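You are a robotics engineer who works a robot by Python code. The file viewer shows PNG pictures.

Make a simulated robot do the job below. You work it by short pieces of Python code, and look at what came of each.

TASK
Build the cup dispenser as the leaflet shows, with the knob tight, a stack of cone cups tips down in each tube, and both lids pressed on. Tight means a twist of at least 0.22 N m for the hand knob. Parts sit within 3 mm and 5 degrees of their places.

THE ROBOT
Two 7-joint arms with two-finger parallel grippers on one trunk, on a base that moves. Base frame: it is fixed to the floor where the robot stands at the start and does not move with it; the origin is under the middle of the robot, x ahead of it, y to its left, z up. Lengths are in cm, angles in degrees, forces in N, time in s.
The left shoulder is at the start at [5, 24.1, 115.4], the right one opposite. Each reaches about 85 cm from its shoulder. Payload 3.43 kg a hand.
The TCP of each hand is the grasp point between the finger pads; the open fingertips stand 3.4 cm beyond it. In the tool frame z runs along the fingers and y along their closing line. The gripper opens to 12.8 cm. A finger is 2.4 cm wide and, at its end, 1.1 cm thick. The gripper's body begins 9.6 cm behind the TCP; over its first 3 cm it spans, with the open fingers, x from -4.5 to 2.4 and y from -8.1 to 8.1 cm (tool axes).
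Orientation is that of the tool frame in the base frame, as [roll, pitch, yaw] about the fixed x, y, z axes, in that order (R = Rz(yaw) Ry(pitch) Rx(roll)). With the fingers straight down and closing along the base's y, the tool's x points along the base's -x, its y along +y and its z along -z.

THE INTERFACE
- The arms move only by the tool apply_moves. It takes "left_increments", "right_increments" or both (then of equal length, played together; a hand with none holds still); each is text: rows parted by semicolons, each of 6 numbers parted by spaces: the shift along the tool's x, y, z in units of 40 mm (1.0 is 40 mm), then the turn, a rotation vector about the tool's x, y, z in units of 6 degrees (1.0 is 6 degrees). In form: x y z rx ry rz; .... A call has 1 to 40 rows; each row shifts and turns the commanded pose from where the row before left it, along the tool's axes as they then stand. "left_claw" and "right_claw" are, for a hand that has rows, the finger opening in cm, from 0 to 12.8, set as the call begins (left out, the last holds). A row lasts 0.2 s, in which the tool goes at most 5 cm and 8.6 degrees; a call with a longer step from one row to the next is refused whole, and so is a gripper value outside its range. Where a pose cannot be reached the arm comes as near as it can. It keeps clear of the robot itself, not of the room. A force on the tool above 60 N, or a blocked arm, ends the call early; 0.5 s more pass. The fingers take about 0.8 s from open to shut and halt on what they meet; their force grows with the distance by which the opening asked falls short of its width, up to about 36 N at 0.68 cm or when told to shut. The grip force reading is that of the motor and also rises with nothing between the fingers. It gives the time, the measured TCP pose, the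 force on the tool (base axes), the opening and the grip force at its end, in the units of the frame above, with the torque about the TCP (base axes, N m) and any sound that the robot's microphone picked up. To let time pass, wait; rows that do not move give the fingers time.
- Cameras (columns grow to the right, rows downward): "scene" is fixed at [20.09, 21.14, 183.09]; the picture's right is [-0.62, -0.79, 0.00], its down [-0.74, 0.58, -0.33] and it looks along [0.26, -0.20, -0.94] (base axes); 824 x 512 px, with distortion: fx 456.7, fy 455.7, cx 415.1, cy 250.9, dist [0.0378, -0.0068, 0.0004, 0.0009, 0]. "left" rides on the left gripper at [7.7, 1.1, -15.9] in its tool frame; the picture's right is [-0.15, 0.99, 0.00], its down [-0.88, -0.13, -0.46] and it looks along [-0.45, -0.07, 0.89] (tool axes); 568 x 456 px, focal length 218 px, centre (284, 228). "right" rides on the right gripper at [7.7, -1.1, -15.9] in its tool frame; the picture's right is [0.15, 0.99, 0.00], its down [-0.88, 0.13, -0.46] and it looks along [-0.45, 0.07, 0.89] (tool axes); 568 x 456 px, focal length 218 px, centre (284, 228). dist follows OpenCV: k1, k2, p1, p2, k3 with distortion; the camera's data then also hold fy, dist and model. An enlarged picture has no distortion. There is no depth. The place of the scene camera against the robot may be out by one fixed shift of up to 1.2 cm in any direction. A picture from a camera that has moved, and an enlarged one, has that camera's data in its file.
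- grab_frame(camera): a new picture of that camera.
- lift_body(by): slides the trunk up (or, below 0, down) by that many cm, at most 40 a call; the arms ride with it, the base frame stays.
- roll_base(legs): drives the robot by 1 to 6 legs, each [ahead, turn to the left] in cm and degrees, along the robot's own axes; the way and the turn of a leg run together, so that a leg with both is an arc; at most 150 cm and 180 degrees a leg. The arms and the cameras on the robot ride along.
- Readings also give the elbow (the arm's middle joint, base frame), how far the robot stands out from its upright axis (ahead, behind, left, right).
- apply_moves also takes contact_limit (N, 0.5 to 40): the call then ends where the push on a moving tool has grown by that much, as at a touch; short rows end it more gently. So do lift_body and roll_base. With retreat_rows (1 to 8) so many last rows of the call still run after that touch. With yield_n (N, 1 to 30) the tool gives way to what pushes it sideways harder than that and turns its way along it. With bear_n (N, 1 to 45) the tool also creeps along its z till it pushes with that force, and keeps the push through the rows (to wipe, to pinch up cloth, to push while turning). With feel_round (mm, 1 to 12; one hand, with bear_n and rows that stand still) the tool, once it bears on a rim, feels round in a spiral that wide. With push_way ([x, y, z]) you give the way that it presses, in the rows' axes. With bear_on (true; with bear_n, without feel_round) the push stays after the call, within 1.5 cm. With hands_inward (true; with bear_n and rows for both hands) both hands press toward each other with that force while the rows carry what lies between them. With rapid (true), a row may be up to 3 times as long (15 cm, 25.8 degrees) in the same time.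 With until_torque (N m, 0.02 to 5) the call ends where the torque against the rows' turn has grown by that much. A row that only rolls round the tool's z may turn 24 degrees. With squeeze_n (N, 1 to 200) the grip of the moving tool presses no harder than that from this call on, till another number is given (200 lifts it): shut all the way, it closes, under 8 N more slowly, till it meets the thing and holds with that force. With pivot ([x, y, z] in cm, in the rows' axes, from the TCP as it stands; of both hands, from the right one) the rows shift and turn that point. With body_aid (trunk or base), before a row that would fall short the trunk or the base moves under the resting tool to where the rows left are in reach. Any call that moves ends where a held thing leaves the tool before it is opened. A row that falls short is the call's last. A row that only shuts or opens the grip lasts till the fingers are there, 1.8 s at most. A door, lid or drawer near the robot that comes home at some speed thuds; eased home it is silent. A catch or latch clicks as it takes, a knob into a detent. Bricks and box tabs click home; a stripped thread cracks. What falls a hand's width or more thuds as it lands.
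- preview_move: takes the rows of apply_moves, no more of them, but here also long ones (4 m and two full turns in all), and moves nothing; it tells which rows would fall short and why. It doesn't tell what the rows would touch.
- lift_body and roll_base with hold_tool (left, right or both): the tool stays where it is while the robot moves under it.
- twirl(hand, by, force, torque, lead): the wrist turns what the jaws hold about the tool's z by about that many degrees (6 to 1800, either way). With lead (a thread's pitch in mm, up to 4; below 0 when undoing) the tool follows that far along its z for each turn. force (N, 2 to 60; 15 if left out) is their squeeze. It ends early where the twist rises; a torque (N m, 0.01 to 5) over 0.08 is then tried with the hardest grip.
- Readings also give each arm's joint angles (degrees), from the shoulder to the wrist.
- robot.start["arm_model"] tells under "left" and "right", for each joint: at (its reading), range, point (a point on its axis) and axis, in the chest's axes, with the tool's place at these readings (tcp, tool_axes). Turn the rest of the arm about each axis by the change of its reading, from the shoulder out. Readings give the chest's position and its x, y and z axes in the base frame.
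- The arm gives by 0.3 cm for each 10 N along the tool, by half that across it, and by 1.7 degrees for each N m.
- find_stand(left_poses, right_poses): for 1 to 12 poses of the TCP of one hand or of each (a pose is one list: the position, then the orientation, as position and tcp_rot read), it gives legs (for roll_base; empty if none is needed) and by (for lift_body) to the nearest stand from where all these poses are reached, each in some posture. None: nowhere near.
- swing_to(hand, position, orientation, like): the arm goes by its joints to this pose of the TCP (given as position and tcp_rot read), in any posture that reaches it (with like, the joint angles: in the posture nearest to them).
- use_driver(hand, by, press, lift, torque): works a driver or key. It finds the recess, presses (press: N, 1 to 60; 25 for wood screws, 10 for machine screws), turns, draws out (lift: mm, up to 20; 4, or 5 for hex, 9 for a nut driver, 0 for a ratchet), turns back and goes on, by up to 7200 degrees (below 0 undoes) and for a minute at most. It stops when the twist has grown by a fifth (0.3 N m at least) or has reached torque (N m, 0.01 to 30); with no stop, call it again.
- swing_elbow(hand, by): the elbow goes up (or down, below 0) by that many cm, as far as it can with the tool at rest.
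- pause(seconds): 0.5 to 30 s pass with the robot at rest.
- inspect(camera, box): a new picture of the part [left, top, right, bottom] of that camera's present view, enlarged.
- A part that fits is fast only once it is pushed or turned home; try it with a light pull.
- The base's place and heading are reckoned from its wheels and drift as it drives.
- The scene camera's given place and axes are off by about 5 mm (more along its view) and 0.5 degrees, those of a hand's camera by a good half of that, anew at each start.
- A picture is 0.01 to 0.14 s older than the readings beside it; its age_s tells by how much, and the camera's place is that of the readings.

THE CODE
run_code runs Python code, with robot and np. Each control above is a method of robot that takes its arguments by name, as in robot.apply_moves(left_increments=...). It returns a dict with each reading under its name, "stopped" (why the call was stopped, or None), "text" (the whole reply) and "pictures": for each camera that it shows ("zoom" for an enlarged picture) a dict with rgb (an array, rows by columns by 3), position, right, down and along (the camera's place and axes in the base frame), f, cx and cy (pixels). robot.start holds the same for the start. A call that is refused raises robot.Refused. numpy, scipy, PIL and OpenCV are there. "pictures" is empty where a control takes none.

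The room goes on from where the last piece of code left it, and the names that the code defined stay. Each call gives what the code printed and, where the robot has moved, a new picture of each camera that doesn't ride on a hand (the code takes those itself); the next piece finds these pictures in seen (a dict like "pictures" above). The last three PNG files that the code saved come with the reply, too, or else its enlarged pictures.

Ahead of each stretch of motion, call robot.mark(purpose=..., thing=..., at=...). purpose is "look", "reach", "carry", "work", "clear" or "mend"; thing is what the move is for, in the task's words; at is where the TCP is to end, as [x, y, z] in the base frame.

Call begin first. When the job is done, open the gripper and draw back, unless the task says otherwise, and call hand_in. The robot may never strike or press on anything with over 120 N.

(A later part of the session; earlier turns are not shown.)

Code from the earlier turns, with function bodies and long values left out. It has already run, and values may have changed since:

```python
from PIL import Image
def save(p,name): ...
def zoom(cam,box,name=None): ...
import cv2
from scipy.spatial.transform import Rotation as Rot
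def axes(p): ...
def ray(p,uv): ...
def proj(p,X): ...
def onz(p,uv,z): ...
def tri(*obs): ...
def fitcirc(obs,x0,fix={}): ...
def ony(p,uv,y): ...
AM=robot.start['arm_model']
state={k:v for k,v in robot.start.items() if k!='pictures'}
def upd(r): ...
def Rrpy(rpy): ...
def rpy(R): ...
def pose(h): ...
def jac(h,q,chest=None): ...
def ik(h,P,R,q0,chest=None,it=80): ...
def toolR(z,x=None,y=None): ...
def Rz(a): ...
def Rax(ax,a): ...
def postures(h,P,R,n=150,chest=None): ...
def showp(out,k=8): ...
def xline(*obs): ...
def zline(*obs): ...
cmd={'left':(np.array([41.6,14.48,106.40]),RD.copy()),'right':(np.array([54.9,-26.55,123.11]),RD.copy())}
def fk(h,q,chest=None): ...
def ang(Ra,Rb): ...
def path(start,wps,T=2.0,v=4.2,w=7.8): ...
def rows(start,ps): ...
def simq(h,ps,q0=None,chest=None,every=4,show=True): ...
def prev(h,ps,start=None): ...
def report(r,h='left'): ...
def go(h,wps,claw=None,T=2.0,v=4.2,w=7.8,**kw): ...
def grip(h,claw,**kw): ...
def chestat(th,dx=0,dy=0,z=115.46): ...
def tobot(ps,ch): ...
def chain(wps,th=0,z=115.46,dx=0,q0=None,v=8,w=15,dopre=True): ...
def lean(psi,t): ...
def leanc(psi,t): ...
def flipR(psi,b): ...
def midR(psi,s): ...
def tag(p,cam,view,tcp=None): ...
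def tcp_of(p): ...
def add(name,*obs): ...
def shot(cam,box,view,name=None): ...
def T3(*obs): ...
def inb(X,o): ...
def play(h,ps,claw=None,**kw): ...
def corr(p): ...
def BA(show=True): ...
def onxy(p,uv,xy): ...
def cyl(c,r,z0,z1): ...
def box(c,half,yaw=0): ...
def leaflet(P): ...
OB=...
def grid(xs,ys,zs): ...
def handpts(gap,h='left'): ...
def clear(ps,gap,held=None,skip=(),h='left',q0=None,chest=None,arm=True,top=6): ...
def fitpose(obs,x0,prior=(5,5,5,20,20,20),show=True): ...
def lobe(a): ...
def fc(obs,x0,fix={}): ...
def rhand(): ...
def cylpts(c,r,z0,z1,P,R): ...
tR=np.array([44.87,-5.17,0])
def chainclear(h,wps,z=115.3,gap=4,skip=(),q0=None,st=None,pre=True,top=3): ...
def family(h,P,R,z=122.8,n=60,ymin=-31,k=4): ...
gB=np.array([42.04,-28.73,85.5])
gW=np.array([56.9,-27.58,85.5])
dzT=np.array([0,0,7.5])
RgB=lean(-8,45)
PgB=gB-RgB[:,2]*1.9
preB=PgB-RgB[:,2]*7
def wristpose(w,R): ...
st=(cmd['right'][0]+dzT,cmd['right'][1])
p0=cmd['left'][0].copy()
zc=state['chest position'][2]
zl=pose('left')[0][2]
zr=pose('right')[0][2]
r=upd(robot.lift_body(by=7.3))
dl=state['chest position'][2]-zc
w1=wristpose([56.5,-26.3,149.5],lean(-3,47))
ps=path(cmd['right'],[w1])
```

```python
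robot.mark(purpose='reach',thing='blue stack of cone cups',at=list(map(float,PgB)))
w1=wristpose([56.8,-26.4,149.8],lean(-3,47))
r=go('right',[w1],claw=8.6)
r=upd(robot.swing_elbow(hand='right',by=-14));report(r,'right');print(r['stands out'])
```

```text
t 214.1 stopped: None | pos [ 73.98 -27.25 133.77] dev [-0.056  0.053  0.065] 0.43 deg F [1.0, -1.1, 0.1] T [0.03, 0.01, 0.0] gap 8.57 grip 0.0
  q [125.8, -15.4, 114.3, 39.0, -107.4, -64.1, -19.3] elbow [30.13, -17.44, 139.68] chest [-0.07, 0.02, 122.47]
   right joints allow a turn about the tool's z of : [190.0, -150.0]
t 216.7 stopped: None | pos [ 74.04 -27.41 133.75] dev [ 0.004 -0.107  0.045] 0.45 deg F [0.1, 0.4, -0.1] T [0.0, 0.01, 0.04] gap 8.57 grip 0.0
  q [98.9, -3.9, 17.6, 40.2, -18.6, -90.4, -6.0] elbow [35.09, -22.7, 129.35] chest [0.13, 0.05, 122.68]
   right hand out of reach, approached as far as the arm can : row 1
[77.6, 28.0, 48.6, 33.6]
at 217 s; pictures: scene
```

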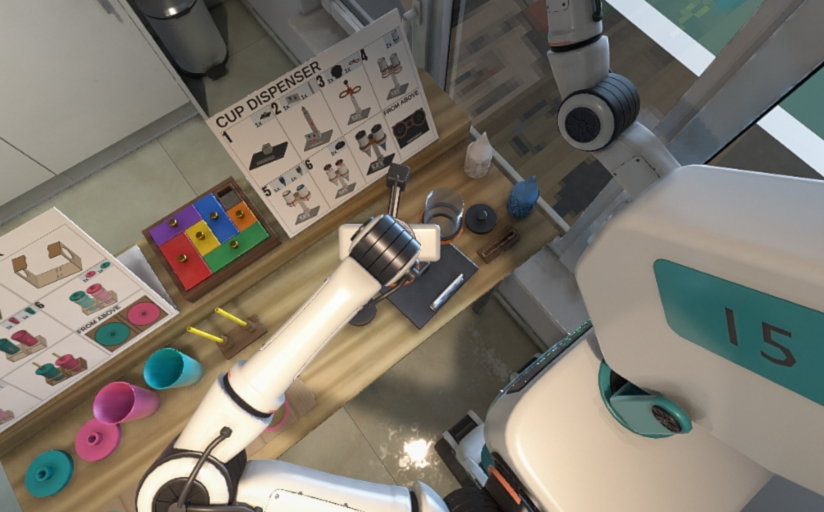

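```python
OB.pop('rhand',None)
def handbox(h,gap=8.6):
    p,R=cmd[h];s=1 if h=='left' else -1;a=box([0,0,0],np.array([1.3,gap/2+2,6.5]));b=box([0,0,0],np.array([3.6,8.3,3]));c=box([0,0,0],np.array([2.6,2.6,2.8]));d=box([0,0,0],np.array([5,5,6.5]))
    def f(P):
        L=(P-p)@R;return np.minimum.reduce([a(L-[0,0,-3.1]),b(L-[-1,0,-12.6]),c(L-[7.9,1.1*s,-17]),d(L-[0,0,-22])])
    return f
OB['lhand']=handbox('left')
RgB=lean(-5,45);PgB=gB-RgB[:,2]*1.9
preB=PgB+[-0.5,0,5.5]
psA=path(cmd['right'],[(preB+[1.5,0,6],RgB),(preB,RgB,3)],T=2.2)
Q=clear(psA,8.6,h='right',top=8);simq('right',psA,every=3);print(prev('right',psA))
psB=path(psA[-1],[(PgB,RgB)]);Q=clear(psB,8.6,h='right',q0=Q[-1],top=8);print(np.round(Q[-1]),prev('right',psA+psB))
```

```text
rows 16 [(('finger', 'blue'), (1.9, 15)), (('finger', 'bluec'), (2.6, 12)), (('body', 'window'), (4.9, 13)), (('finger', 'window'), (6.4, 12)), (('finger', 'lidRk'), (7.3, 15)), (('body', 'bluec'), (7.4, 15)), (('finger', 'holder'), (7.6, 15)), (('finger', 'lidR'), (7.6, 15))]
0 [ 73.4 -27.3 133. ] [ 95.  -5.  18.  47. -18. -93.  -8.] elb [ 36. -22. 127.] wr [ 56. -26. 149.] 
3 [ 66.  -27.6 124.9] [  73.  -10.   16.   85.  -19. -108.  -14.] elb [ 35. -19. 116.] wr [ 49. -27. 141.] 
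6 [ 57.7 -28.  115.8] [  52.  -14.   15.  113.  -19. -114.  -20.] elb [ 30. -17. 106.] wr [ 41. -27. 132.] 
9 [ 49.4 -28.3 106.8] [  30.  -18.   16.  134.  -16. -112.  -24.] elb [ 22. -15.  98.] wr [ 33. -27. 123.] 
12 [ 41.9 -28.6  97.8] [  3. -23.  18. 144.  -7. -97. -26.] elb [  9. -13.  94.] wr [ 26. -27. 114.] ERR 1.0
15 [ 40.2 -28.6  92.3] [-10. -23.  19. 143.  -0. -83. -26.] elb [  2. -13.  94.] wr [ 24. -27. 109.] 
right hand would fall short: row 13 (row 13: joint 4 at its end (1 is at the shoulder); short by 2.4 cm and 0.0 degrees; another posture of the arm reaches the last pose; with body_aid the robot looks for a place from which the rows are in reach)
rows 4 [(('finger', 'blue'), (1.2, 2)), (('finger', 'lidR'), (2.4, 3)), (('finger', 'bluec'), (2.7, 3)), (('finger', 'table'), (3.3, 3)), (('finger', 'holder'), (3.4, 3)), (('body', 'bluec'), (3.5, 3)), (('finger', 'lidRk'), (3.9, 3)), (('body', 'window'), (4.9, 0))]
[-15. -23.  19. 135.   3. -71. -26.] right hand would fall short: row 13 (row 13: joint 4 at its end (1 is at the shoulder); short by 2.4 cm and 0.0 degrees; another posture of the arm reaches the last pose; with body_aid the robot looks for a place from which the rows are in reach)
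at 217 s; pictures: scene
```

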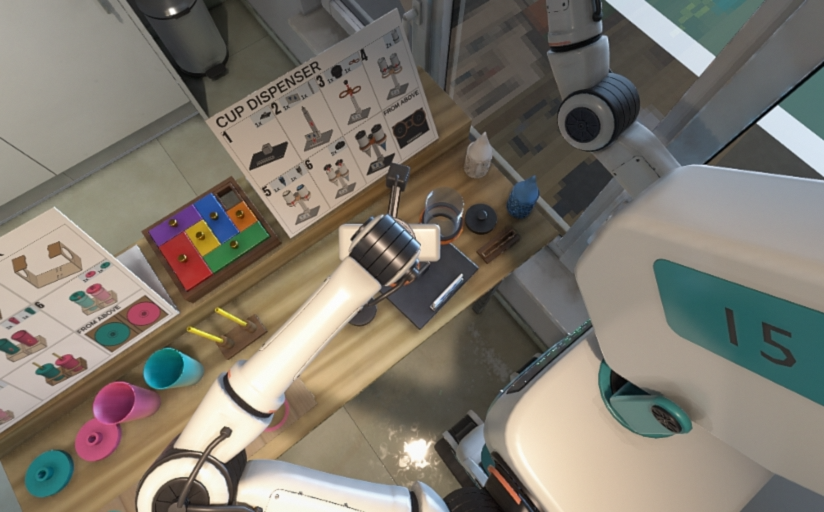

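```python
RgB=lean(-6,50);PgB=gB-RgB[:,2]*1.9
preB=PgB+[-0.3,0,4.2]
psA=path(cmd['right'],[wristpose([42,-25.5,121],lean(-4,64)),wristpose([27.5,-26.3,108.5],lean(-6,56)),(preB,RgB,3)],T=2.0)
Q=clear(psA,8.6,h='right',top=8);simq('right',psA,every=3);print(prev('right',psA))
psB=path(psA[-1],[(PgB,RgB)]);Q=clear(psB,8.6,h='right',q0=Q[-1],top=8);print(np.round(Q[-1]),prev('right',psA+psB))
```

```text
rows 17 [(('finger', 'blue'), (1.2, 16)), (('finger', 'bluec'), (2.1, 13)), (('finger', 'whitec'), (3.3, 11)), (('body', 'bluec'), (4.2, 12)), (('body', 'window'), (5.1, 16)), (('finger', 'lidRk'), (6.2, 16)), (('finger', 'lidR'), (6.4, 16)), (('finger', 'window'), (6.5, 16))]
0 [ 73.6 -27.3 132.8] [ 94.  -5.  18.  48. -18. -92.  -8.] elb [ 36. -22. 127.] wr [ 56. -26. 149.] 
3 [ 69.  -27.2 123. ] [ 66. -12.  17.  88. -17. -95. -14.] elb [ 34. -18. 112.] wr [ 50. -26. 137.] 
6 [ 63.8 -27.  112.3] [ 39. -17.  16. 111. -12. -83. -18.] elb [ 26. -15. 101.] wr [ 43. -26. 123.] 
9 [ 55.9 -27.6 103.8] [ 19. -21.  16. 126.  -8. -79. -22.] elb [ 16. -14.  96.] wr [ 35. -26. 115.] 
12 [ 47.5 -28.3  95.9] [ -2. -23.  17. 136.  -2. -73. -24.] elb [  6. -12.  94.] wr [ 28. -26. 109.] 
15 [ 40.9 -28.6  91.3] [-16. -23.  17. 141.   3. -71. -25.] elb [ -1. -12.  94.] wr [ 23. -27. 106.] 
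16 [ 40.3 -28.6  90.9] [-17. -23.  17. 141.   3. -70. -25.] elb [ -2. -12.  95.] wr [ 22. -27. 106.] 
every row is in reach
rows 3 [(('finger', 'blue'), (1.2, 1)), (('finger', 'lidR'), (2.3, 2)), (('finger', 'bluec'), (2.7, 2)), (('finger', 'table'), (3.4, 2)), (('finger', 'holder'), (3.5, 2)), (('finger', 'lidRk'), (3.9, 2)), (('body', 'bluec'), (4.4, 2)), (('body', 'window'), (5.1, 0))]
[-20. -23.  18. 135.   6. -61. -26.] every row is in reach
at 217 s; pictures: scene
```

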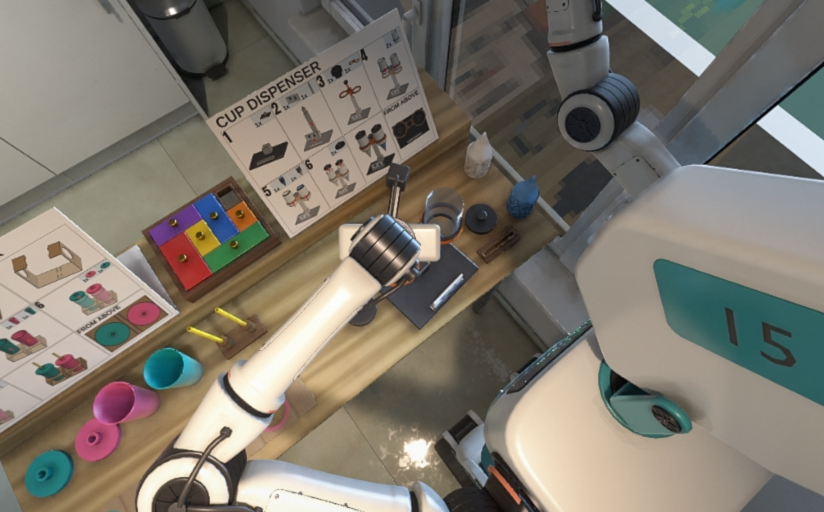

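```python
robot.mark(purpose='reach',thing='blue stack of cone cups',at=list(map(float,PgB)))
psA=path(cmd['right'],[wristpose([42,-25.5,121],lean(-4,64)),wristpose([29.5,-26.2,110.2],lean(-6,57))],T=2.0)
pv=prev('right',psA);print(pv);assert pv.startswith('every')
r=play('right',psA,claw=10)
print(r['stands out'])
J1=tag(robot.grab_frame(camera='right')['pictures']['right'],'right','r20');save(J1,'a.png')
print(tcp_of(J1)[0],cmd['right'][0])
```

```text
every row is in reach
t 220.4 stopped: None | pos [ 49.31 -28.41  97.48] dev [ 0.126 -0.141  0.133] 0.14 deg F [-0.1, 0.8, 0.4] T [-0.03, 0.03, -0.03] gap 9.97 grip 0.0
  q [-1.1, -0.5, 5.0, 134.0, -1.1, -75.9, 0.4] elbow [6.19, -23.84, 91.22] chest [0.04, -0.06, 122.47]
   right joints allow a turn about the tool's z of : [0.0, -250.0]
[53.4, 28.0, 48.6, 34.9]
[ 49.268 -28.261  97.737] [ 49.184 -28.269  97.347]
at 220 s; pictures: scene, a.png
```

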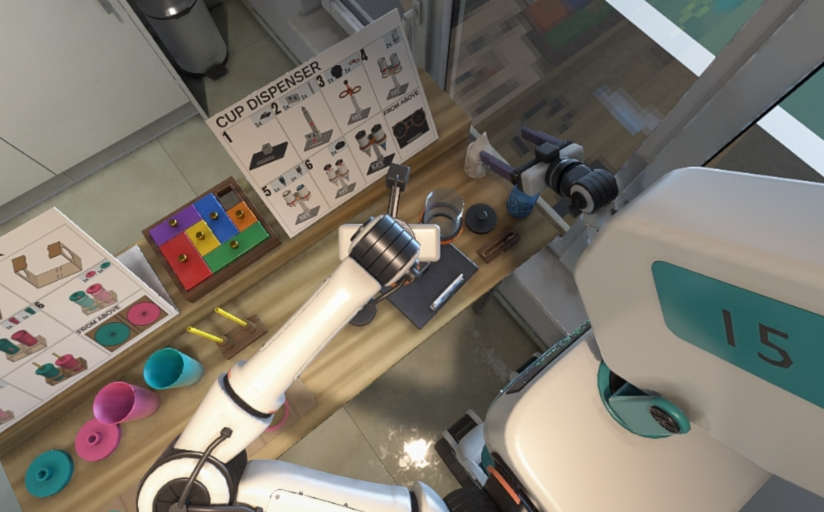

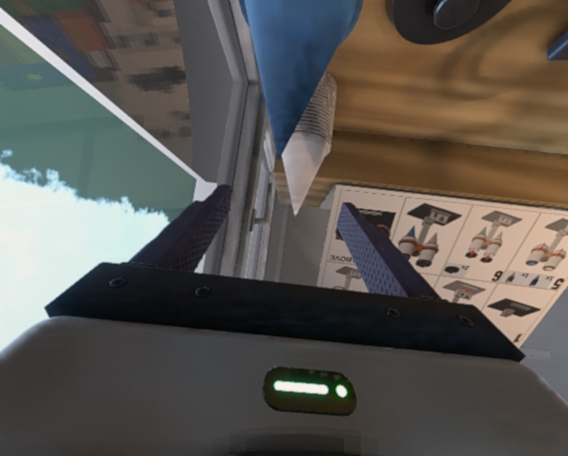

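```python
J2=shot('right',[215,135,365,235],'r20','a.png')
t,R=tcp_of(J2)
print([proj(corr(J2),t+R@[1.2,y,3.4]) for y in(5.05,-5.05)],[proj(J2,t+R@[1.2,y,3.4]) for y in(5.05,-5.05)])
print('blue tip',proj(corr(J2),[42.05,-28.71,95.81]),proj(J2,[42.05,-28.71,95.81]),'white tip',proj(corr(J2),[56.88,-27.57,95.83]),proj(J2,[56.88,-27.57,95.83]))
psB=path(cmd['right'],[(preB,RgB,3.5),(PgB,RgB,2.0)],T=1.8)
print(prev('right',psB))
def rollpose(G,rho,psi=0,Rg=RgB):
    R=Rz(psi)@Rax([1,0,0],rho)@Rg;return (np.array(G,float)-R[:,2]*1.9,R)
for nm,wps in {'pos':[(PgB+[0.5,0,3],RgB),rollpose([47,-24,101],25),rollpose([49,-19,112],85),rollpose([48,-12,118],135)],
               'pos2':[(PgB+[0.5,0,3],RgB),rollpose([50,-21,104],15),rollpose([51,-19,113],85),rollpose([49,-13,119],135)]}.items():
    ps=path(psB[-1],wps);Q=simq('right',psB+ps,every=4);print(prev('right',psB+ps)[:400])
```

```text
[array([475.981, 294.397]), array([ 56.85 , 233.692])] [array([467.021, 301.27 ]), array([ 59.439, 243.437])]
blue tip [232.714 136.166] [229.529 157.136] white tip [298.614 346.175] [295.224 351.184]
every row is in reach
0 [ 48.5 -28.3  96.9] [ -3.  -1.   5. 135.  -1. -75.   0.] elb [  5. -24.  91.] wr [ 29. -26. 110.] 
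4 [ 40.6 -28.6  90.2] [-22.  -1.   7. 140.   2. -68.  -0.] elb [ -5. -24.  93.] wr [ 23. -27. 105.] 
8 [ 40.8 -28.6  87.7] [-24.  -2.   7. 136.   2. -62.  -0.] elb [ -6. -24.  93.] wr [ 23. -27. 103.] 
12 [ 45.  -24.9 100.7] [  5.  -3.  14. 142.  18. -98.  11.] elb [ 10. -23.  92.] wr [ 27. -29. 115.] 
16 [ 46.5 -22.5 106.8] [  19.  -12.   29.  138.   36. -109.   25.] elb [ 16. -19.  94.] wr [ 28. -33. 118.] 
20 [ 47.4 -20.3 111.8] [  26.  -22.   41.  134.   49. -109.   39.] elb [ 19. -14.  97.] wr [ 29. -35. 116.] 
24 [ 47.  -16.2 115. ] [ 10. -23.  29. 134.  65. -82.  57.] elb [ 12. -13.  94.] wr [ 29. -31. 111.] 
28 [ 46.6 -13.  117.2] [ -4. -23.  14. 134.  73. -57.  63.] elb [  5. -12.  94.] wr [ 29. -25. 108.] 
every row is in reach
0 [ 48.5 -28.3  96.9] [ -3.  -1.   5. 135.  -1. -75.   0.] elb [  5. -24.  91.] wr [ 29. -26. 110.] 
4 [ 40.6 -28.6  90.2] [-22.  -1.   7. 140.   2. -68.  -0.] elb [ -5. -24.  93.] wr [ 23. -27. 105.] 
8 [ 40.8 -28.6  87.7] [-24.  -2.   7. 136.   2. -63.  -0.] elb [ -6. -23.  93.] wr [ 23. -27. 103.] 
12 [ 46.4 -23.3 100.7] [  6.  -6.   3. 141.  -0. -97.   6.] elb [ 10. -21.  92.] wr [ 28. -24. 116.] 
16 [ 48.8 -20.9 107.6] [  24.  -15.   17.  137.   13. -111.   14.] elb [ 19. -17.  96.] wr [ 31. -28. 121.] 
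20 [ 49.3 -20.5 111.1] [  33.  -23.   37.  133.   31. -115.   25.] elb [ 22. -13.  99.] wr [ 31. -34. 119.] 
24 [ 49.1 -18.7 114.4] [  25.  -23.   38.  131.   54. -100.   49.] elb [ 19. -13.  97.] wr [ 31. -34. 115.] 
28 [ 47.9 -15.  117.5] [  5. -23.  22. 133.  69. -68.  64.] elb [ 10. -13.  94.] wr [ 30. -28. 110.] 
30 [ 47.6 -14.  118.2] [  1. -23.  16. 133.  72. -59.  66.] elb [  7. -13.  94.] wr [ 30. -26. 109.] 
every row is in reach
at 220 s; pictures: scene, a.png
```

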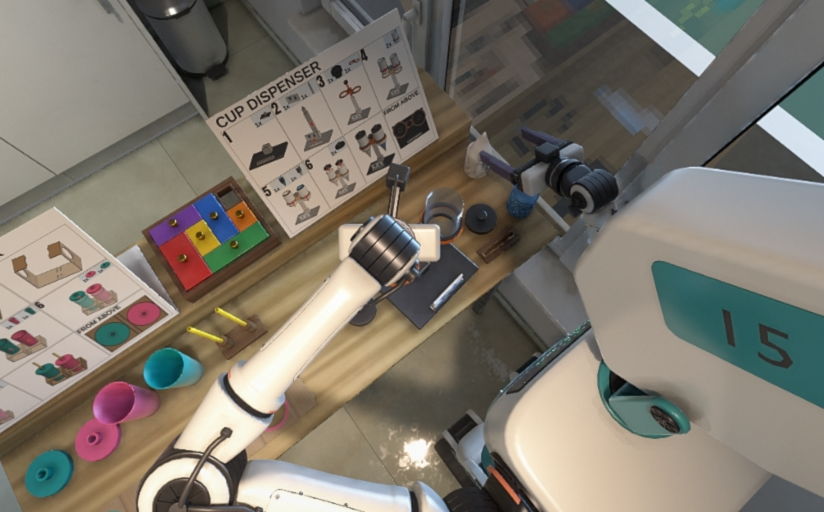

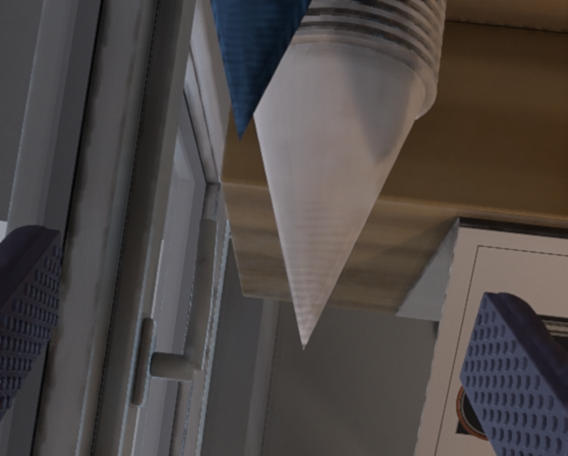

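```python
def ypr(psi,de,r): return lean(psi,90-de)@Rz(r)
s_t=RgB.T@[0,0,-1.];print(s_t)
def stackpts(g_t,s_t):
    a=np.cross(s_t,[0,1,0]);a/=np.linalg.norm(a);b=np.cross(s_t,a);o=[]
    for d,r_ in((5.25,3.1),(2,3.1),(-2.05,3.1),(-6,1.5),(-10.3,0.05)):
        o+=[g_t+s_t*d+r_*(np.cos(t)*a+np.sin(t)*b) for t in np.linspace(0,2*np.pi,8,endpoint=False)]
    return np.array(o)
heldS=stackpts(np.array([0,0,1.9]),s_t)
for e in((15,-30,125),(20,-32,135),(10,-35,140)):
    Rh=ypr(*e);w=wristpose([29,-22.5,105],Rh);G=w[0]+Rh[:,2]*1.9;s=Rh@s_t;print(e,'G',G,'s',s,'y_t',Rh[:,1],'tip',G-10.3*s,'wide',G+5.25*s)
Rh=ypr(18,-32,135);Wh=wristpose([29,-22.5,105],Rh)
wpsF=[(PgB+[0.4,0.3,2.5],RgB,2.5),wristpose([26.5,-25,104],ypr(0,15,25)),wristpose([28.5,-23.5,105],ypr(8,-12,85)),Wh]
ps=path((PgB,RgB),wpsF,T=2.0)
QB=simq('right',psB,show=False)
Q=clear(ps[2:],6.2,heldS,h='right',q0=QB[-1],skip=('blue','bluec'),top=8);simq('right',ps,QB[-1],every=3);print(prev('right',psB+ps)[:400])
s=Rh@s_t;G=Wh[0]+Rh[:,2]*1.9;Wd=G+5.25*s
for ydir in([0,-1,1],[1,0,0],[-1,0,0]):
    RL=toolR(-s,y=ydir);PL=Wd+s*2.1
    ps=path(cmd['left'],[(PL+s*4,RL),(PL,RL),(np.array([tR[0],tR[1],126.5]),toolR([0,0,-1],y=Rot.align_vectors([[0,0,1]],[s])[0].apply(RL[:,1])))])
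    print(ydir,PL);Q=simq('left',ps,every=40,show=False);print(np.round(Q[len(Q)//2]),np.round(Q[-1]),prev('left',ps)[:200])
```

```text
[0.766 0.    0.643]
(15, -30, 125) G [ 50.331 -16.784 117.75 ] s [ 0.912 -0.405 -0.059] y_t [ 0.247  0.66  -0.709] tip [ 40.934 -12.611 118.359] wide [ 55.121 -18.912 117.44 ]
(20, -32, 135) G [ 49.321 -15.104 118.513] s [ 0.967 -0.224 -0.119] y_t [ 0.11   0.793 -0.6  ] tip [ 39.359 -12.792 119.736] wide [ 54.399 -16.282 117.89 ]
(10, -35, 140) G [ 49.571 -18.873 119.626] s [ 0.936 -0.335 -0.112] y_t [ 0.23   0.818 -0.527] tip [ 39.935 -15.422 120.78 ] wide [ 54.483 -20.632 119.038]
rows 29 [(('elbow', 'window'), (-1.1, 20)), (('upper', 'window'), (-0.1, 20)), (('held', 'whitec'), (-0.0, 6)), (('forearm', 'window'), (0.9, 20)), (('held', 'white'), (2.8, 2)), (('finger', 'whitec'), (3.1, 5)), (('held', 'lidR'), (3.7, 0)), (('held', 'table'), (4.1, 0))]
0 [ 40.7 -28.5  87.3] [-24.  -2.   7. 136.   1. -62.  -0.] elb [ -6. -23.  93.] wr [ 23. -27. 102.] 
3 [ 44.6 -26.9  93. ] [-19.  -5.   7. 137.   6. -57.   3.] elb [ -3. -22.  93.] wr [ 24. -26. 105.] 
6 [ 49.2 -24.9  98.2] [-15. -10.   6. 133.   7. -43.   6.] elb [ -1. -19.  92.] wr [ 26. -25. 104.] 
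9 [ 49.7 -24.  100.5] [-15.  -8.  -0. 132.  -5. -36.  -4.] elb [ -1. -20.  92.] wr [ 26. -22. 104.] 
12 [ 50.1 -23.1 102.8] [-15.  -4.  -5. 131. -17. -29. -14.] elb [ -1. -22.  92.] wr [ 27. -21. 104.] 
15 [ 50.5 -22.2 105. ] [-14.   2.  -8. 131. -26. -25. -23.] elb [ -0. -25.  92.] wr [ 27. -21. 103.] 
18 [ 50.9 -21.3 107.3] [-11.  10. -10. 130. -33. -23. -31.] elb [  1. -29.  92.] wr [ 28. -22. 104.] 
21 [ 51.3 -20.4 109.6] [ -8.  21. -14. 130. -36. -23. -40.] elb [  3. -35.  93.] wr [ 28. -23. 105.] 
24 [ 50.2 -18.9 112.5] [ -8.  21. -11. 131. -29. -14. -32.] elb [  3. -35.  93.] wr [ 28. -24. 105.] 
27 [ 48.9 -17.4 115.5] [ -8.  15.  -9. 130. -21.  -3. -23.] elb [  3. -32.  93.] wr [ 29. -24. 105.] 
30 [ 48.  -16.3 117.5] [ -8.  11.  -9. 129. -16.   3. -17.] elb [  3. -30.  92.] wr [ 29. -23. 105.] 
every row is in reach
[0, -1, 1] [ 56.614 -17.714 117.64 ]
[ 86. -16. -82.  17. -13. 108.  39.] [ 137.   -8. -115.   52.  -35.   98.   -8.] left hand would fall short: row 7, 8, 9, 10, 11, 12, 13, 14, 15, 16, 17, 27, 29, 30, 31 (row 7: joint 6 at its end (1 is at the shoulder); short by 0.6 cm and 2.0 degrees; another posture of the arm r
[1, 0, 0] [ 56.614 -17.714 117.64 ]
[ 82. -13. -54.  17. -40. 110. -55.] [ 130.   -6. -100.   52.  -51.  104. -112.] left hand would fall short: row 10, 11, 12, 13, 14, 15, 16, 17, 18, 19, 20, 21, 28, 29, 30, 31, 32, 33, 34, 35 (row 10: joint 6 at its end (1 is at the shoulder); short by 0.4 cm and 2.0 degrees; anot
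[-1, 0, 0] [ 56.614 -17.714 117.64 ]
[ 90. -16. -97.  17.  -1. 108. 100.] [ 141.  -11. -125.   52.  -25.   96.   58.] left hand would fall short: row 7, 8, 9, 10, 11, 12, 13, 14, 15, 16, 17, 18 (row 7: joint 6 at its end (1 is at the shoulder); short by 0.6 cm and 2.0 degrees; another posture of the arm reaches the l
at 220 s; pictures: scene
```

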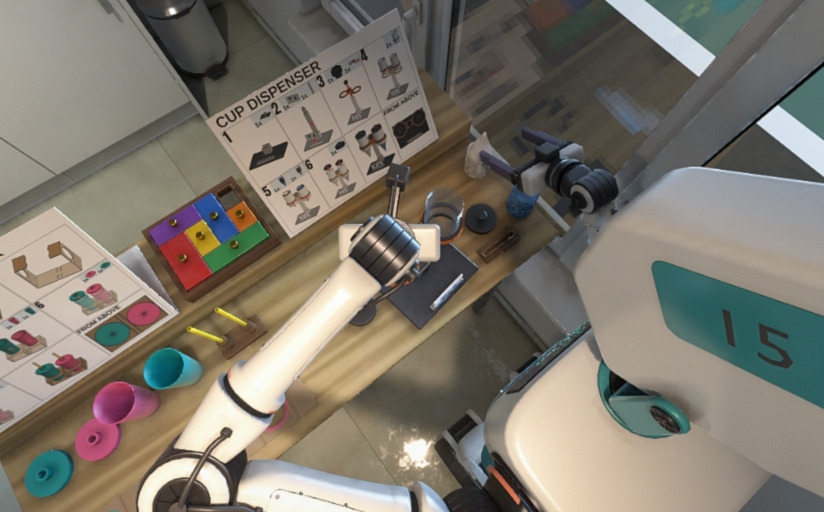

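```python
RH=toolR([1,0,0],x=[0,0,-1])
def ypr(psi,de,r): return Rz(psi)@Rax([0,1,0],de)@RH@Rz(r)
print(ang(ypr(-6,40,0),RgB))
AM['right']['range'][1][0]=-3.0   # model only: the trunk keeps the hanging elbow out
for e in((15,-30,125),(25,-30,125),(30,-25,120),(20,-35,135),(30,-35,130)):
    Rh=ypr(*e);w=wristpose([28,-23.5,105],Rh);G=w[0]+Rh[:,2]*1.9;s=Rh@s_t;print(e,'G',G,'s',s,'y_t',Rh[:,1],'tip',G-10.3*s,'wide',G+5.25*s)
Rh=ypr(28,-30,125);Wh=wristpose([28,-23.5,105],Rh)
wpsF=[(PgB+[0.2,0.3,2.5],RgB,2.5),wristpose([23,-26,104.5],ypr(0,12,15)),wristpose([26,-24.5,105],ypr(12,-14,70)),Wh]
ps=path((PgB,RgB),wpsF,T=2.0)
QB=simq('right',psB,show=False)
Q=clear(ps[2:],6.2,heldS,h='right',q0=QB[-1],skip=('blue','bluec'),top=8);simq('right',ps,QB[-1],every=3);print(prev('right',psB+ps)[:400])
s=Rh@s_t;G=Wh[0]+Rh[:,2]*1.9;Wd=G+5.25*s
for ydir in([0,-1,1],[1,0,0]):
    RL=toolR(-s,y=ydir);PL=Wd+s*2.1
    pl=path(cmd['left'],[(PL+s*4,RL),(PL,RL),(np.array([tR[0],tR[1],126.5]),toolR([0,0,-1],y=Rot.align_vectors([[0,0,1]],[s])[0].apply(RL[:,1])))])
    print(ydir,PL);Ql=simq('left',pl,every=4);print(prev('left',pl)[:200])
# way back to the white stack
RgW=lean(-6,50);PgW=gW-RgW[:,2]*1.9
pb=path(Wh,[(Wh[0]-Rh[:,2]*5,Rh),wristpose([27,-23,107],ypr(10,-5,60)),(PgW+[-6,0.5,6],RgW),(PgW,RgW)])
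simq('right',pb,Q[-1],every=3);print(prev('right',psB+ps+pb)[:300])
```

```text
4.965350755490908e-15
(15, -30, 125) G [ 49.331 -17.784 117.75 ] s [0.163 0.693 0.702] y_t [-0.247 -0.66   0.709] tip [ 47.651 -24.926 110.52 ] wide [ 50.187 -14.144 121.435]
(25, -30, 125) G [ 48.015 -14.167 117.75 ] s [0.04  0.711 0.702] y_t [-0.129 -0.693  0.709] tip [ 47.6   -21.492 110.52 ] wide [ 48.226 -10.434 121.435]
(30, -25, 120) G [ 48.015 -11.945 115.777] s [0.033 0.785 0.619] y_t [-0.067 -0.616  0.785] tip [ 47.679 -20.029 109.403] wide [ 48.186  -7.824 119.025]
(20, -35, 135) G [ 47.629 -16.356 119.626] s [0.018 0.583 0.812] y_t [-0.139 -0.803  0.579] tip [ 47.448 -22.359 111.258] wide [ 47.721 -13.296 123.891]
(30, -35, 130) G [ 46.09  -13.056 119.626] s [-0.082  0.63   0.772] y_t [-0.059 -0.776  0.628] tip [ 46.935 -19.547 111.674] wide [ 45.659  -9.747 123.679]
rows 22 [(('held', 'whitec'), (3.0, 4)), (('held', 'lidR'), (4.2, 0)), (('held', 'table'), (4.6, 0)), (('held', 'holder'), (4.6, 0)), (('held', 'white'), (4.8, 1)), (('finger', 'tubeR'), (5.0, 19)), (('held', 'lidRk'), (5.1, 0)), (('body', 'tubeR'), (5.4, 21))]
0 [ 40.6 -28.5  87.3] [-24.  -2.   7. 136.   1. -61.  -0.] elb [ -6. -23.  93.] wr [ 23. -27. 102.] 
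3 [ 43.2 -27.2  94. ] [-23.  -3.   7. 140.   6. -54.   2.] elb [ -5. -23.  93.] wr [ 22. -26. 105.] 
6 [ 46.3 -25.4 100.6] [-21.  -3.   7. 139.  15. -39.   7.] elb [ -4. -23.  93.] wr [ 23. -26. 105.] 
9 [ 47.1 -23.1 104.7] [-19.  -3.   7. 138.  30. -34.  15.] elb [ -3. -23.  93.] wr [ 24. -27. 105.] 
12 [ 48.  -20.9 108.7] [-16.  -3.   5. 136.  41. -27.  23.] elb [ -2. -23.  92.] wr [ 25. -26. 105.] 
15 [ 48.  -18.7 111.8] [-14.  -2.   3. 135.  54. -23.  32.] elb [ -1. -23.  92.] wr [ 26. -25. 105.] 
18 [ 47.2 -16.6 113.9] [-13.   0.   2. 134.  70. -24.  40.] elb [  0. -24.  92.] wr [ 27. -25. 106.] 
21 [ 46.3 -14.6 116.1] [-12.   0.  -0. 132.  89. -24.  42.] elb [  1. -24.  92.] wr [ 28. -24. 105.] 
23 [ 46.  -13.9 116.8] [-11.  -2.  -1. 131.  95. -25.  43.] elb [  1. -23.  92.] wr [ 28. -24. 105.] 
every row is in reach
[0, -1, 1] [ 47.52   -7.897 122.909]
0 [ 42.8   7.2 115.4] [108.  40. -81. 117. -84.  82.  44.] elb [ 29.  42. 130.] wr [ 35.  14. 137.] 
4 [ 45.2   1.1 120.6] [106.  31. -76.  98. -70.  79.  52.] elb [ 31.  39. 130.] wr [ 42.  13. 141.] 
8 [ 47.4  -5.8 124.5] [103.  23. -73.  83. -61.  72.  64.] elb [ 33.  35. 129.] wr [ 47.  11. 141.] 
12 [ 46.2  -6.5 124.8] [114.   9. -80.  69. -62.  90.  67.] elb [ 33.  27. 136.] wr [ 46.   2. 147.] 
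16 [ 44.9  -5.2 126.5] [123.  -6. -86.  52. -63. 109.  63.] elb [ 31.  19. 139.] wr [ 45.  -5. 150.] 
every row is in reach
[1, 0, 0] [ 47.52   -7.897 122.909]
0 [ 42.7   7.4 115.2] [108.  40. -82. 118. -85.  82.  45.] elb [ 29.  42. 131.] wr [ 35.  14. 137.] 
4 [ 43.7   4.8 117.5] [109.  33. -81. 104. -74.  85.  65.] elb [ 31.  39. 132.] wr [ 40.  12. 140.] 
8 [ 44.8   2.  119.8] [109.  28. -81.  92. -65.  85.  86.] elb [ 32.  37. 132.] wr [ 44.  11. 142.] 
12 [ 45.9  -0.8 122.2] [109.  25. -81.  84. -57.  82. 109.] elb [ 32.  36. 132.] wr [ 47.  11. 142.] 
16 [ 47.   -3.6 124.5] [110.  25. -82.  82. -52.  73. 135.] elb [ 32.  35. 132.] wr [ 48.  12. 142.] 
20 [ 47.1  -7.5 123.5] [113.  19. -87.  80. -53.  70. 153.] elb [ 33.  32. 134.] wr [ 47.   7. 142.] 
24 [ 45.3  -5.6 125.9] [126.   0. -94.  59. -53.  98. 153.] elb [ 30.  22. 140.] wr [ 45.  -2. 149.] 
26 [ 44.9  -5.2 126.5] [128.  -6. -96.  52. -54. 105. 151.] elb [ 29.  19. 141.] wr [ 45.  -5. 150.] 
every row is in reach
0 [ 45.2 -14.3 116.3] [-13.  -2.   0. 132.  98. -26.  40.] elb [ -0. -23.  92.] wr [ 27. -24. 104.] 
3 [ 43.6 -16.5 113.4] [-19.   0.   5. 135.  97. -28.  32.] elb [ -3. -24.  93.] wr [ 24. -26. 104.] 
6 [ 46.  -17.3 111.8] [-17.   3.   4. 136.  67. -26.  41.] elb [ -2. -26.  92.] wr [ 25. -26. 105.] 
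9 [ 48.3 -18.2 110.3] [-13.  -3.   3. 137.  41. -32.  39.] elb [ -0. -23.  92.] wr [ 26. -25. 107.] 
12 [ 50.1 -19.5 107.9] [-11.  -2.   0. 136.  20. -36.  38.] elb [  1. -23.  92.] wr [ 27. -24. 107.] 
15 [ 49.9 -22.  102.8] [ -9.   7.   2. 136.  15. -52.  34.] elb [  2. -28.  92.] wr [ 27. -26. 108.] 
18 [ 49.7 -24.5  97.6] [ -5.  14.  -1. 134.   9. -66.  29.] elb [  4. -31.  92.] wr [ 29. -26. 109.] 
21 [ 50.4 -26.8  92.1] [  0.  18.  -8. 126.   1. -75.  23.] elb [  7. -33.  93.] wr [ 32. -25. 107.] 
24 [ 55.5 -27.4  86.7] [  5.  17. -10. 110.   0. -64.  23.] elb [ 10. -33.  93.] wr [ 37. -26. 102.] 
every row is in reach
at 220 s; pictures: scene
```

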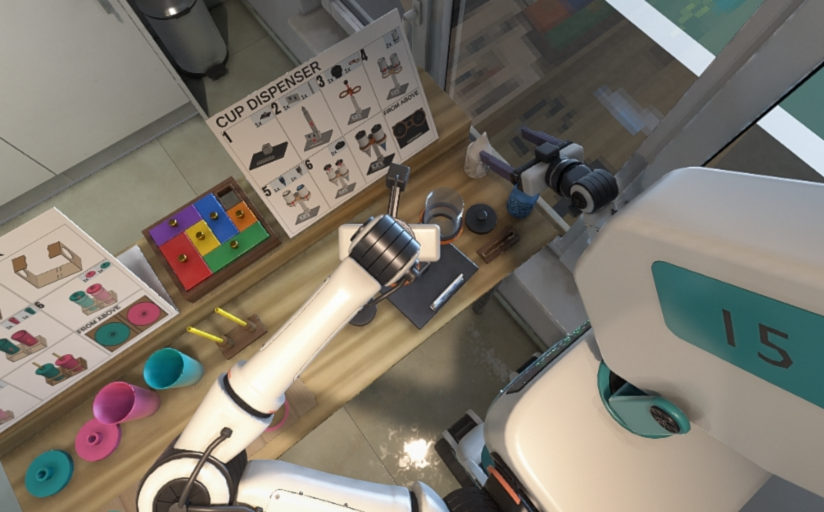

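```python
PgB=gB+[0,0.05,0]-RgB[:,2]*1.9-[0.1,-0.05,0.15]
psB=path(cmd['right'],[(PgB+[0,0,4.0],RgB,3.2),(PgB,RgB,1.8)],T=1.8)
robot.mark(purpose='reach',thing='blue stack of cone cups',at=list(map(float,PgB)))
r=play('right',psB,claw=8.8)
J3=shot('right',[150,80,420,330],'r21','a.png')
print(tcp_of(J3)[0],PgB)
t,R=tcp_of(J3)
pp=proj(corr(J3),np.array([[42.04+3.1*np.cos(a_),-28.72+3.1*np.sin(a_),z] for z in(80.25,87.55) for a_ in np.linspace(0,2*np.pi,24)]))
im=np.ascontiguousarray(J3['rgb']).copy()
for u_,v_ in pp:cv2.circle(im,(int(u_),int(v_)),2,(255,0,0),-1)
Image.fromarray(im).save('a.png')
```

```text
t 222.5 stopped: None | pos [ 40.49 -28.45  86.67] dev [-0.002  0.028  0.099] 0.14 deg F [0.0, 0.5, -0.1] T [0.03, -0.01, -0.03] gap 8.75 grip 0.0
  q [-24.7, -2.5, 6.9, 134.8, 1.7, -60.0, -1.1] elbow [-6.02, -22.83, 93.19] chest [0.04, -0.05, 122.44]
   right joints allow a turn about the tool's z of : [0.0, -260.0]
[ 40.424 -28.482  86.892] [ 40.492 -28.478  86.571]
at 222 s; pictures: scene, a.png
```

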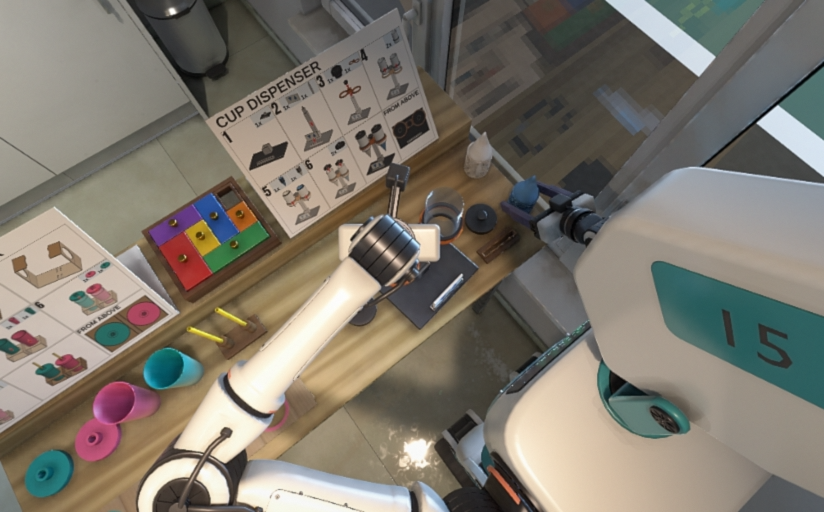

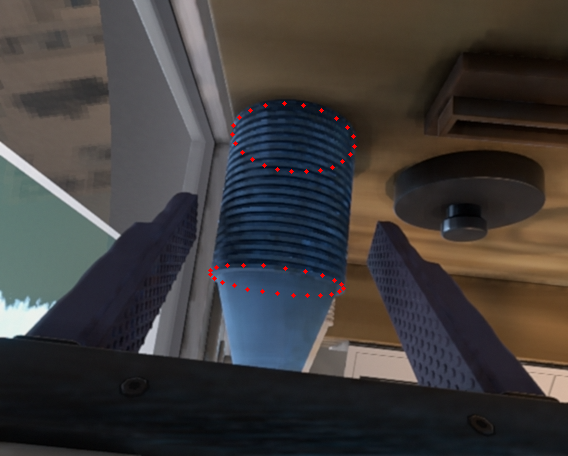

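```python
J4=shot('right',[330,145,440,230],'r21','b.png')
r=grip('right',0.0,squeeze_n=12)
J5=shot('right',[150,80,420,330],'r22','a.png')
tpR=tcp_of(J5);PgrR=(tpR[0]+pose('right')[0])/2;print(tpR[0],pose('right')[0])
g_t=RgB.T@(gB-PgrR);print(g_t);g_t[1]=0
Rh=ypr(28,-33,130);Wh=wristpose([28,-23.5,105],Rh)
wpsF=[(PgB+[0.2,0.3,2.5],RgB,2.2),wristpose([23,-26,104.5],ypr(0,12,15)),wristpose([26,-24.5,105],ypr(12,-15,72)),Wh]
psF=path(cmd['right'],wpsF,T=2.0)
heldS=stackpts(g_t,s_t)
Q=clear(psF[2:],6.2,heldS,h='right',skip=('blue','bluec'),top=8);print(np.round(Q[-1]),prev('right',psF)[:400])
s=Rh@s_t;G=Wh[0]+Rh@g_t;Wd=G+5.25*s;print(s,G,Wd)
RL=toolR(-s,y=-Rh[:,1]*np.sign(Rh[2,1])*-1);print(RL)
```

```text
t 225.0 stopped: None | pos [ 40.49 -28.47  86.67] dev [-0.002  0.008  0.099] 0.14 deg F [0.1, -0.1, -0.4] T [-0.01, 0.01, 0.01] gap 6.06 grip 9.9
  q [-24.7, -2.4, 6.9, 134.7, 1.7, -59.9, -1.1] elbow [-6.59, -23.08, 93.34] chest [0.04, -0.05, 122.44]
   left_mean force : [0.15, -0.1, 0.0]
   right_mean force : [0.13, 0.03, -0.04]
   right joints allow a turn about the tool's z of : [0.0, -260.0]
[ 40.425 -28.494  86.886] [ 40.49 -28.47  86.67]
[-0.049 -0.081  2.047]
rows 23 [(('held', 'whitec'), (2.9, 4)), (('held', 'lidR'), (3.8, 0)), (('held', 'table'), (4.1, 0)), (('held', 'holder'), (4.2, 0)), (('held', 'white'), (4.9, 1)), (('held', 'lidRk'), (5.0, 0)), (('body', 'tubeR'), (5.4, 22)), (('body', 'window'), (5.6, 0))]
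[-11.  -2.  -0. 131. 102. -25.  41.] every row is in reach
[-0.036  0.645  0.763] [ 47.025 -13.427 118.942] [ 46.834 -10.039 122.948]
[[ 0.997 -0.067  0.036]
 [-0.028 -0.763 -0.645]
 [ 0.071  0.642 -0.763]]
at 225 s; pictures: scene, b.png, a.png
```

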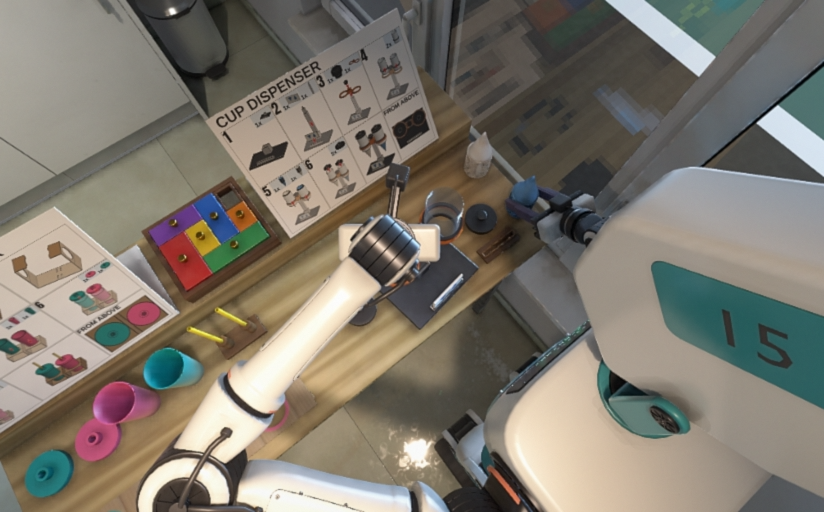

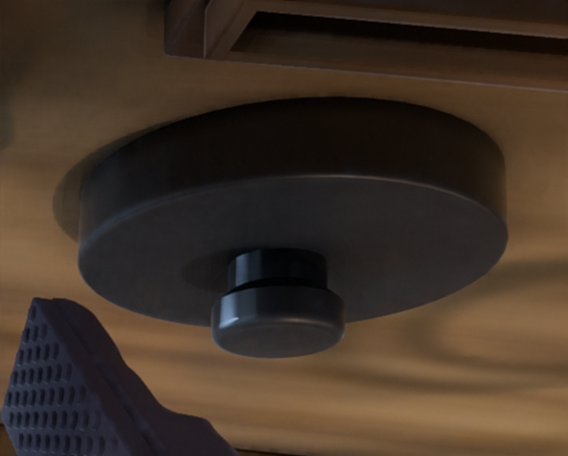

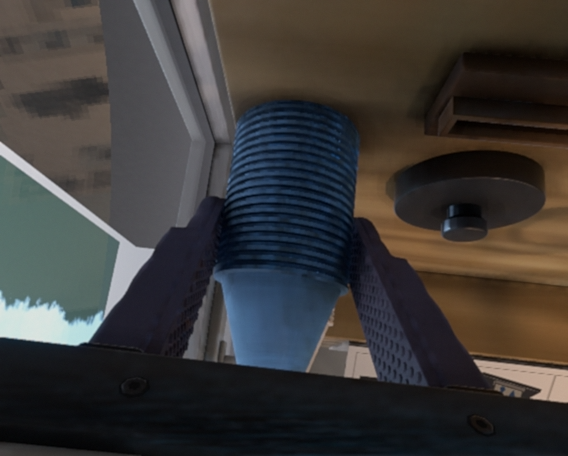

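```python
def stretch(ps,st,n):
    pp=[st]+list(ps);out=[]
    for k in range(1,n+1):
        x=k*len(ps)/n;i=min(int(x),len(ps)-1);f=x-i
        (a0,Ra),(a1,Rb_)=pp[i],pp[i+1];out.append((a0+(a1-a0)*f,Ra@Rot.from_rotvec(Rot.from_matrix(Ra.T@Rb_).as_rotvec()*f).as_matrix()))
    return out
def prev2(pl,pr):
    return robot.preview_move(left_increments=rows(cmd['left'],pl),right_increments=rows(cmd['right'],pr))['text']
def play2(pl,pr,lclaw=None,rclaw=None,**kw):
    assert len(pl)==len(pr)<=40
    a=dict(left_increments=rows(cmd['left'],pl),right_increments=rows(cmd['right'],pr))
    if lclaw is not None:a['left_claw']=lclaw
    if rclaw is not None:a['right_claw']=rclaw
    r=upd(robot.apply_moves(**a,**kw));cmd['left']=pl[-1];cmd['right']=pr[-1]
    report(r,'left');report(r,'right')
    if r['stopped']:
        for h in cmd:cmd[h]=pose(h)
    return r
def handdist(pl,pr,gl,gr,heldL=None,heldR=None):
    A=np.vstack(list(handpts(gl,'left').values())+([heldL] if heldL is not None else []));B=np.vstack(list(handpts(gr,'right').values())+([heldR] if heldR is not None else []))
    return [round(float(np.linalg.norm((A@a[1].T+a[0])[:,None]-(B@b[1].T+b[0])[None],axis=2).min()),1) for a,b in zip(pl,pr)]
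PLpre=Wd+s*(3.4+2.5)
pl=path(cmd['left'],[(PLpre+s*3,RL),(PLpre,RL,1.5)],T=2)
pl=[cmd['left']]*5+stretch(pl,cmd['left'],len(psF)-5)
OB.pop('lhand',None)
Q=clear(pl,8.4,top=3);print(np.round(Q[-1]))
print(handdist(pl,psF,8.4,6.1,None,heldS));pv=prev2(pl,psF);print(pv)
assert pv.startswith('every')
robot.mark(purpose='carry',thing='blue stack of cone cups',at=list(map(float,Wh[0])))
r=play2(pl,psF)
I40=shot('left',[190,130,380,300],'l40','a.png')
J6=shot('right',[150,80,420,330],'r23','b.png')
S30=shot('scene',[420,120,530,230],'s','c.png')
print(tcp_of(I40)[0],PLpre,tcp_of(J6)[0],Wh[0])
```

```text
rows 25 [(('finger', 'tubeL'), (4.1, 4)), (('finger', 'tubeR'), (6.7, 4)), (('finger', 'knob'), (7.8, 4))]
[108.  20. -73.  80. -62.  77.  65.]
[26.0, 25.2, 24.5, 23.8, 22.9, 22.1, 21.6, 20.9, 19.9, 18.9, 17.9, 17.1, 16.4, 15.4, 14.4, 13.1, 12.0, 11.1, 10.0, 8.7, 7.2, 5.7, 4.1, 3.2, 2.7]
every row is in reach
t 230.5 stopped: None | pos [ 46.93  -6.17 127.46] dev [0.31  0.062 0.01 ] 0.17 deg F [0.1, 0.3, 0.1] T [0.0, 0.04, -0.02] gap 8.39 grip 0.0
  q [107.6, 19.9, -72.3, 79.9, -62.5, 77.4, 64.3] elbow [33.26, 33.19, 132.21] chest [0.04, -0.04, 122.43]
   left joints allow a turn about the tool's z of : [240.0, -150.0]
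   right joints allow a turn about the tool's z of : [180.0, 0.0]
t 230.5 stopped: None | pos [ 45.38 -14.3  117.94] dev [-0.096 -0.092  0.087] 0.20 deg F [-0.2, 0.5, -0.9] T [-0.02, 0.06, 0.02] gap 6.06 grip 10.3
  q [-11.0, -2.9, 0.4, 131.3, 100.7, -26.3, 42.4] elbow [1.22, -22.5, 91.53] chest [0.04, -0.04, 122.43]
   left joints allow a turn about the tool's z of : [240.0, -150.0]
   right joints allow a turn about the tool's z of : [180.0, 0.0]
[ 46.738  -6.12  127.591] [ 46.62   -6.232 127.45 ] [ 45.418 -14.191 117.947] [ 45.476 -14.208 117.853]
at 230 s; pictures: scene, a.png, b.png, c.png
```

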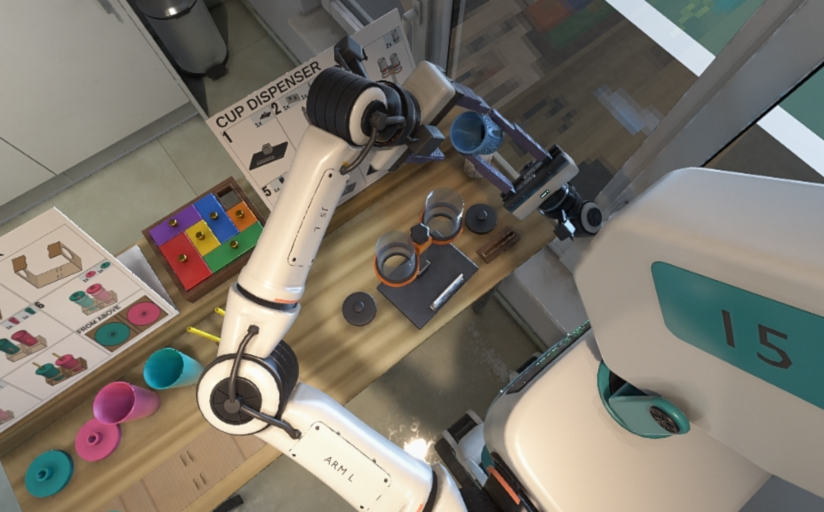

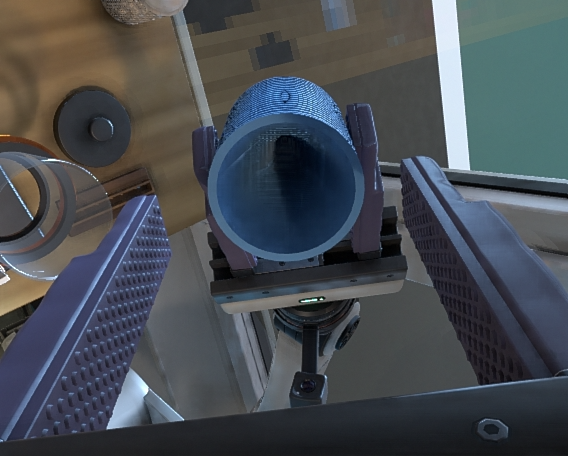

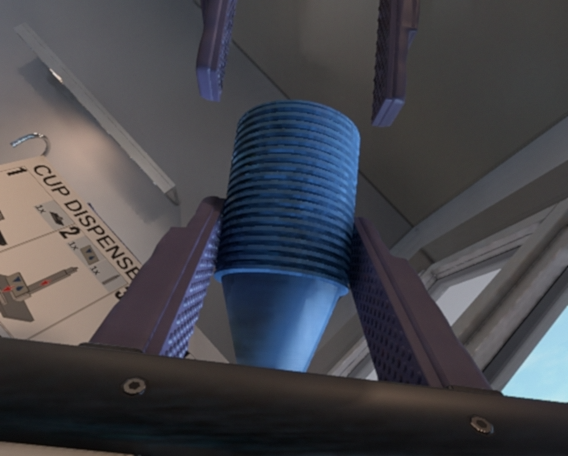

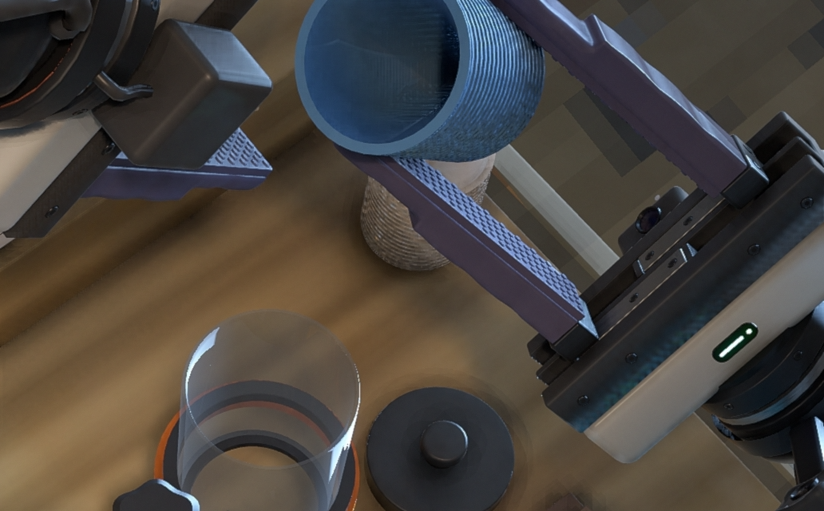

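```python
I41=shot('left',[245,160,335,250],'l40','a.png')
S31=shot('scene',[365,180,475,295],'s','b.png')
S32=shot('scene',[435,100,515,165],'s','c.png')
```

```text
at 230 s; pictures: a.png, b.png, c.png
```

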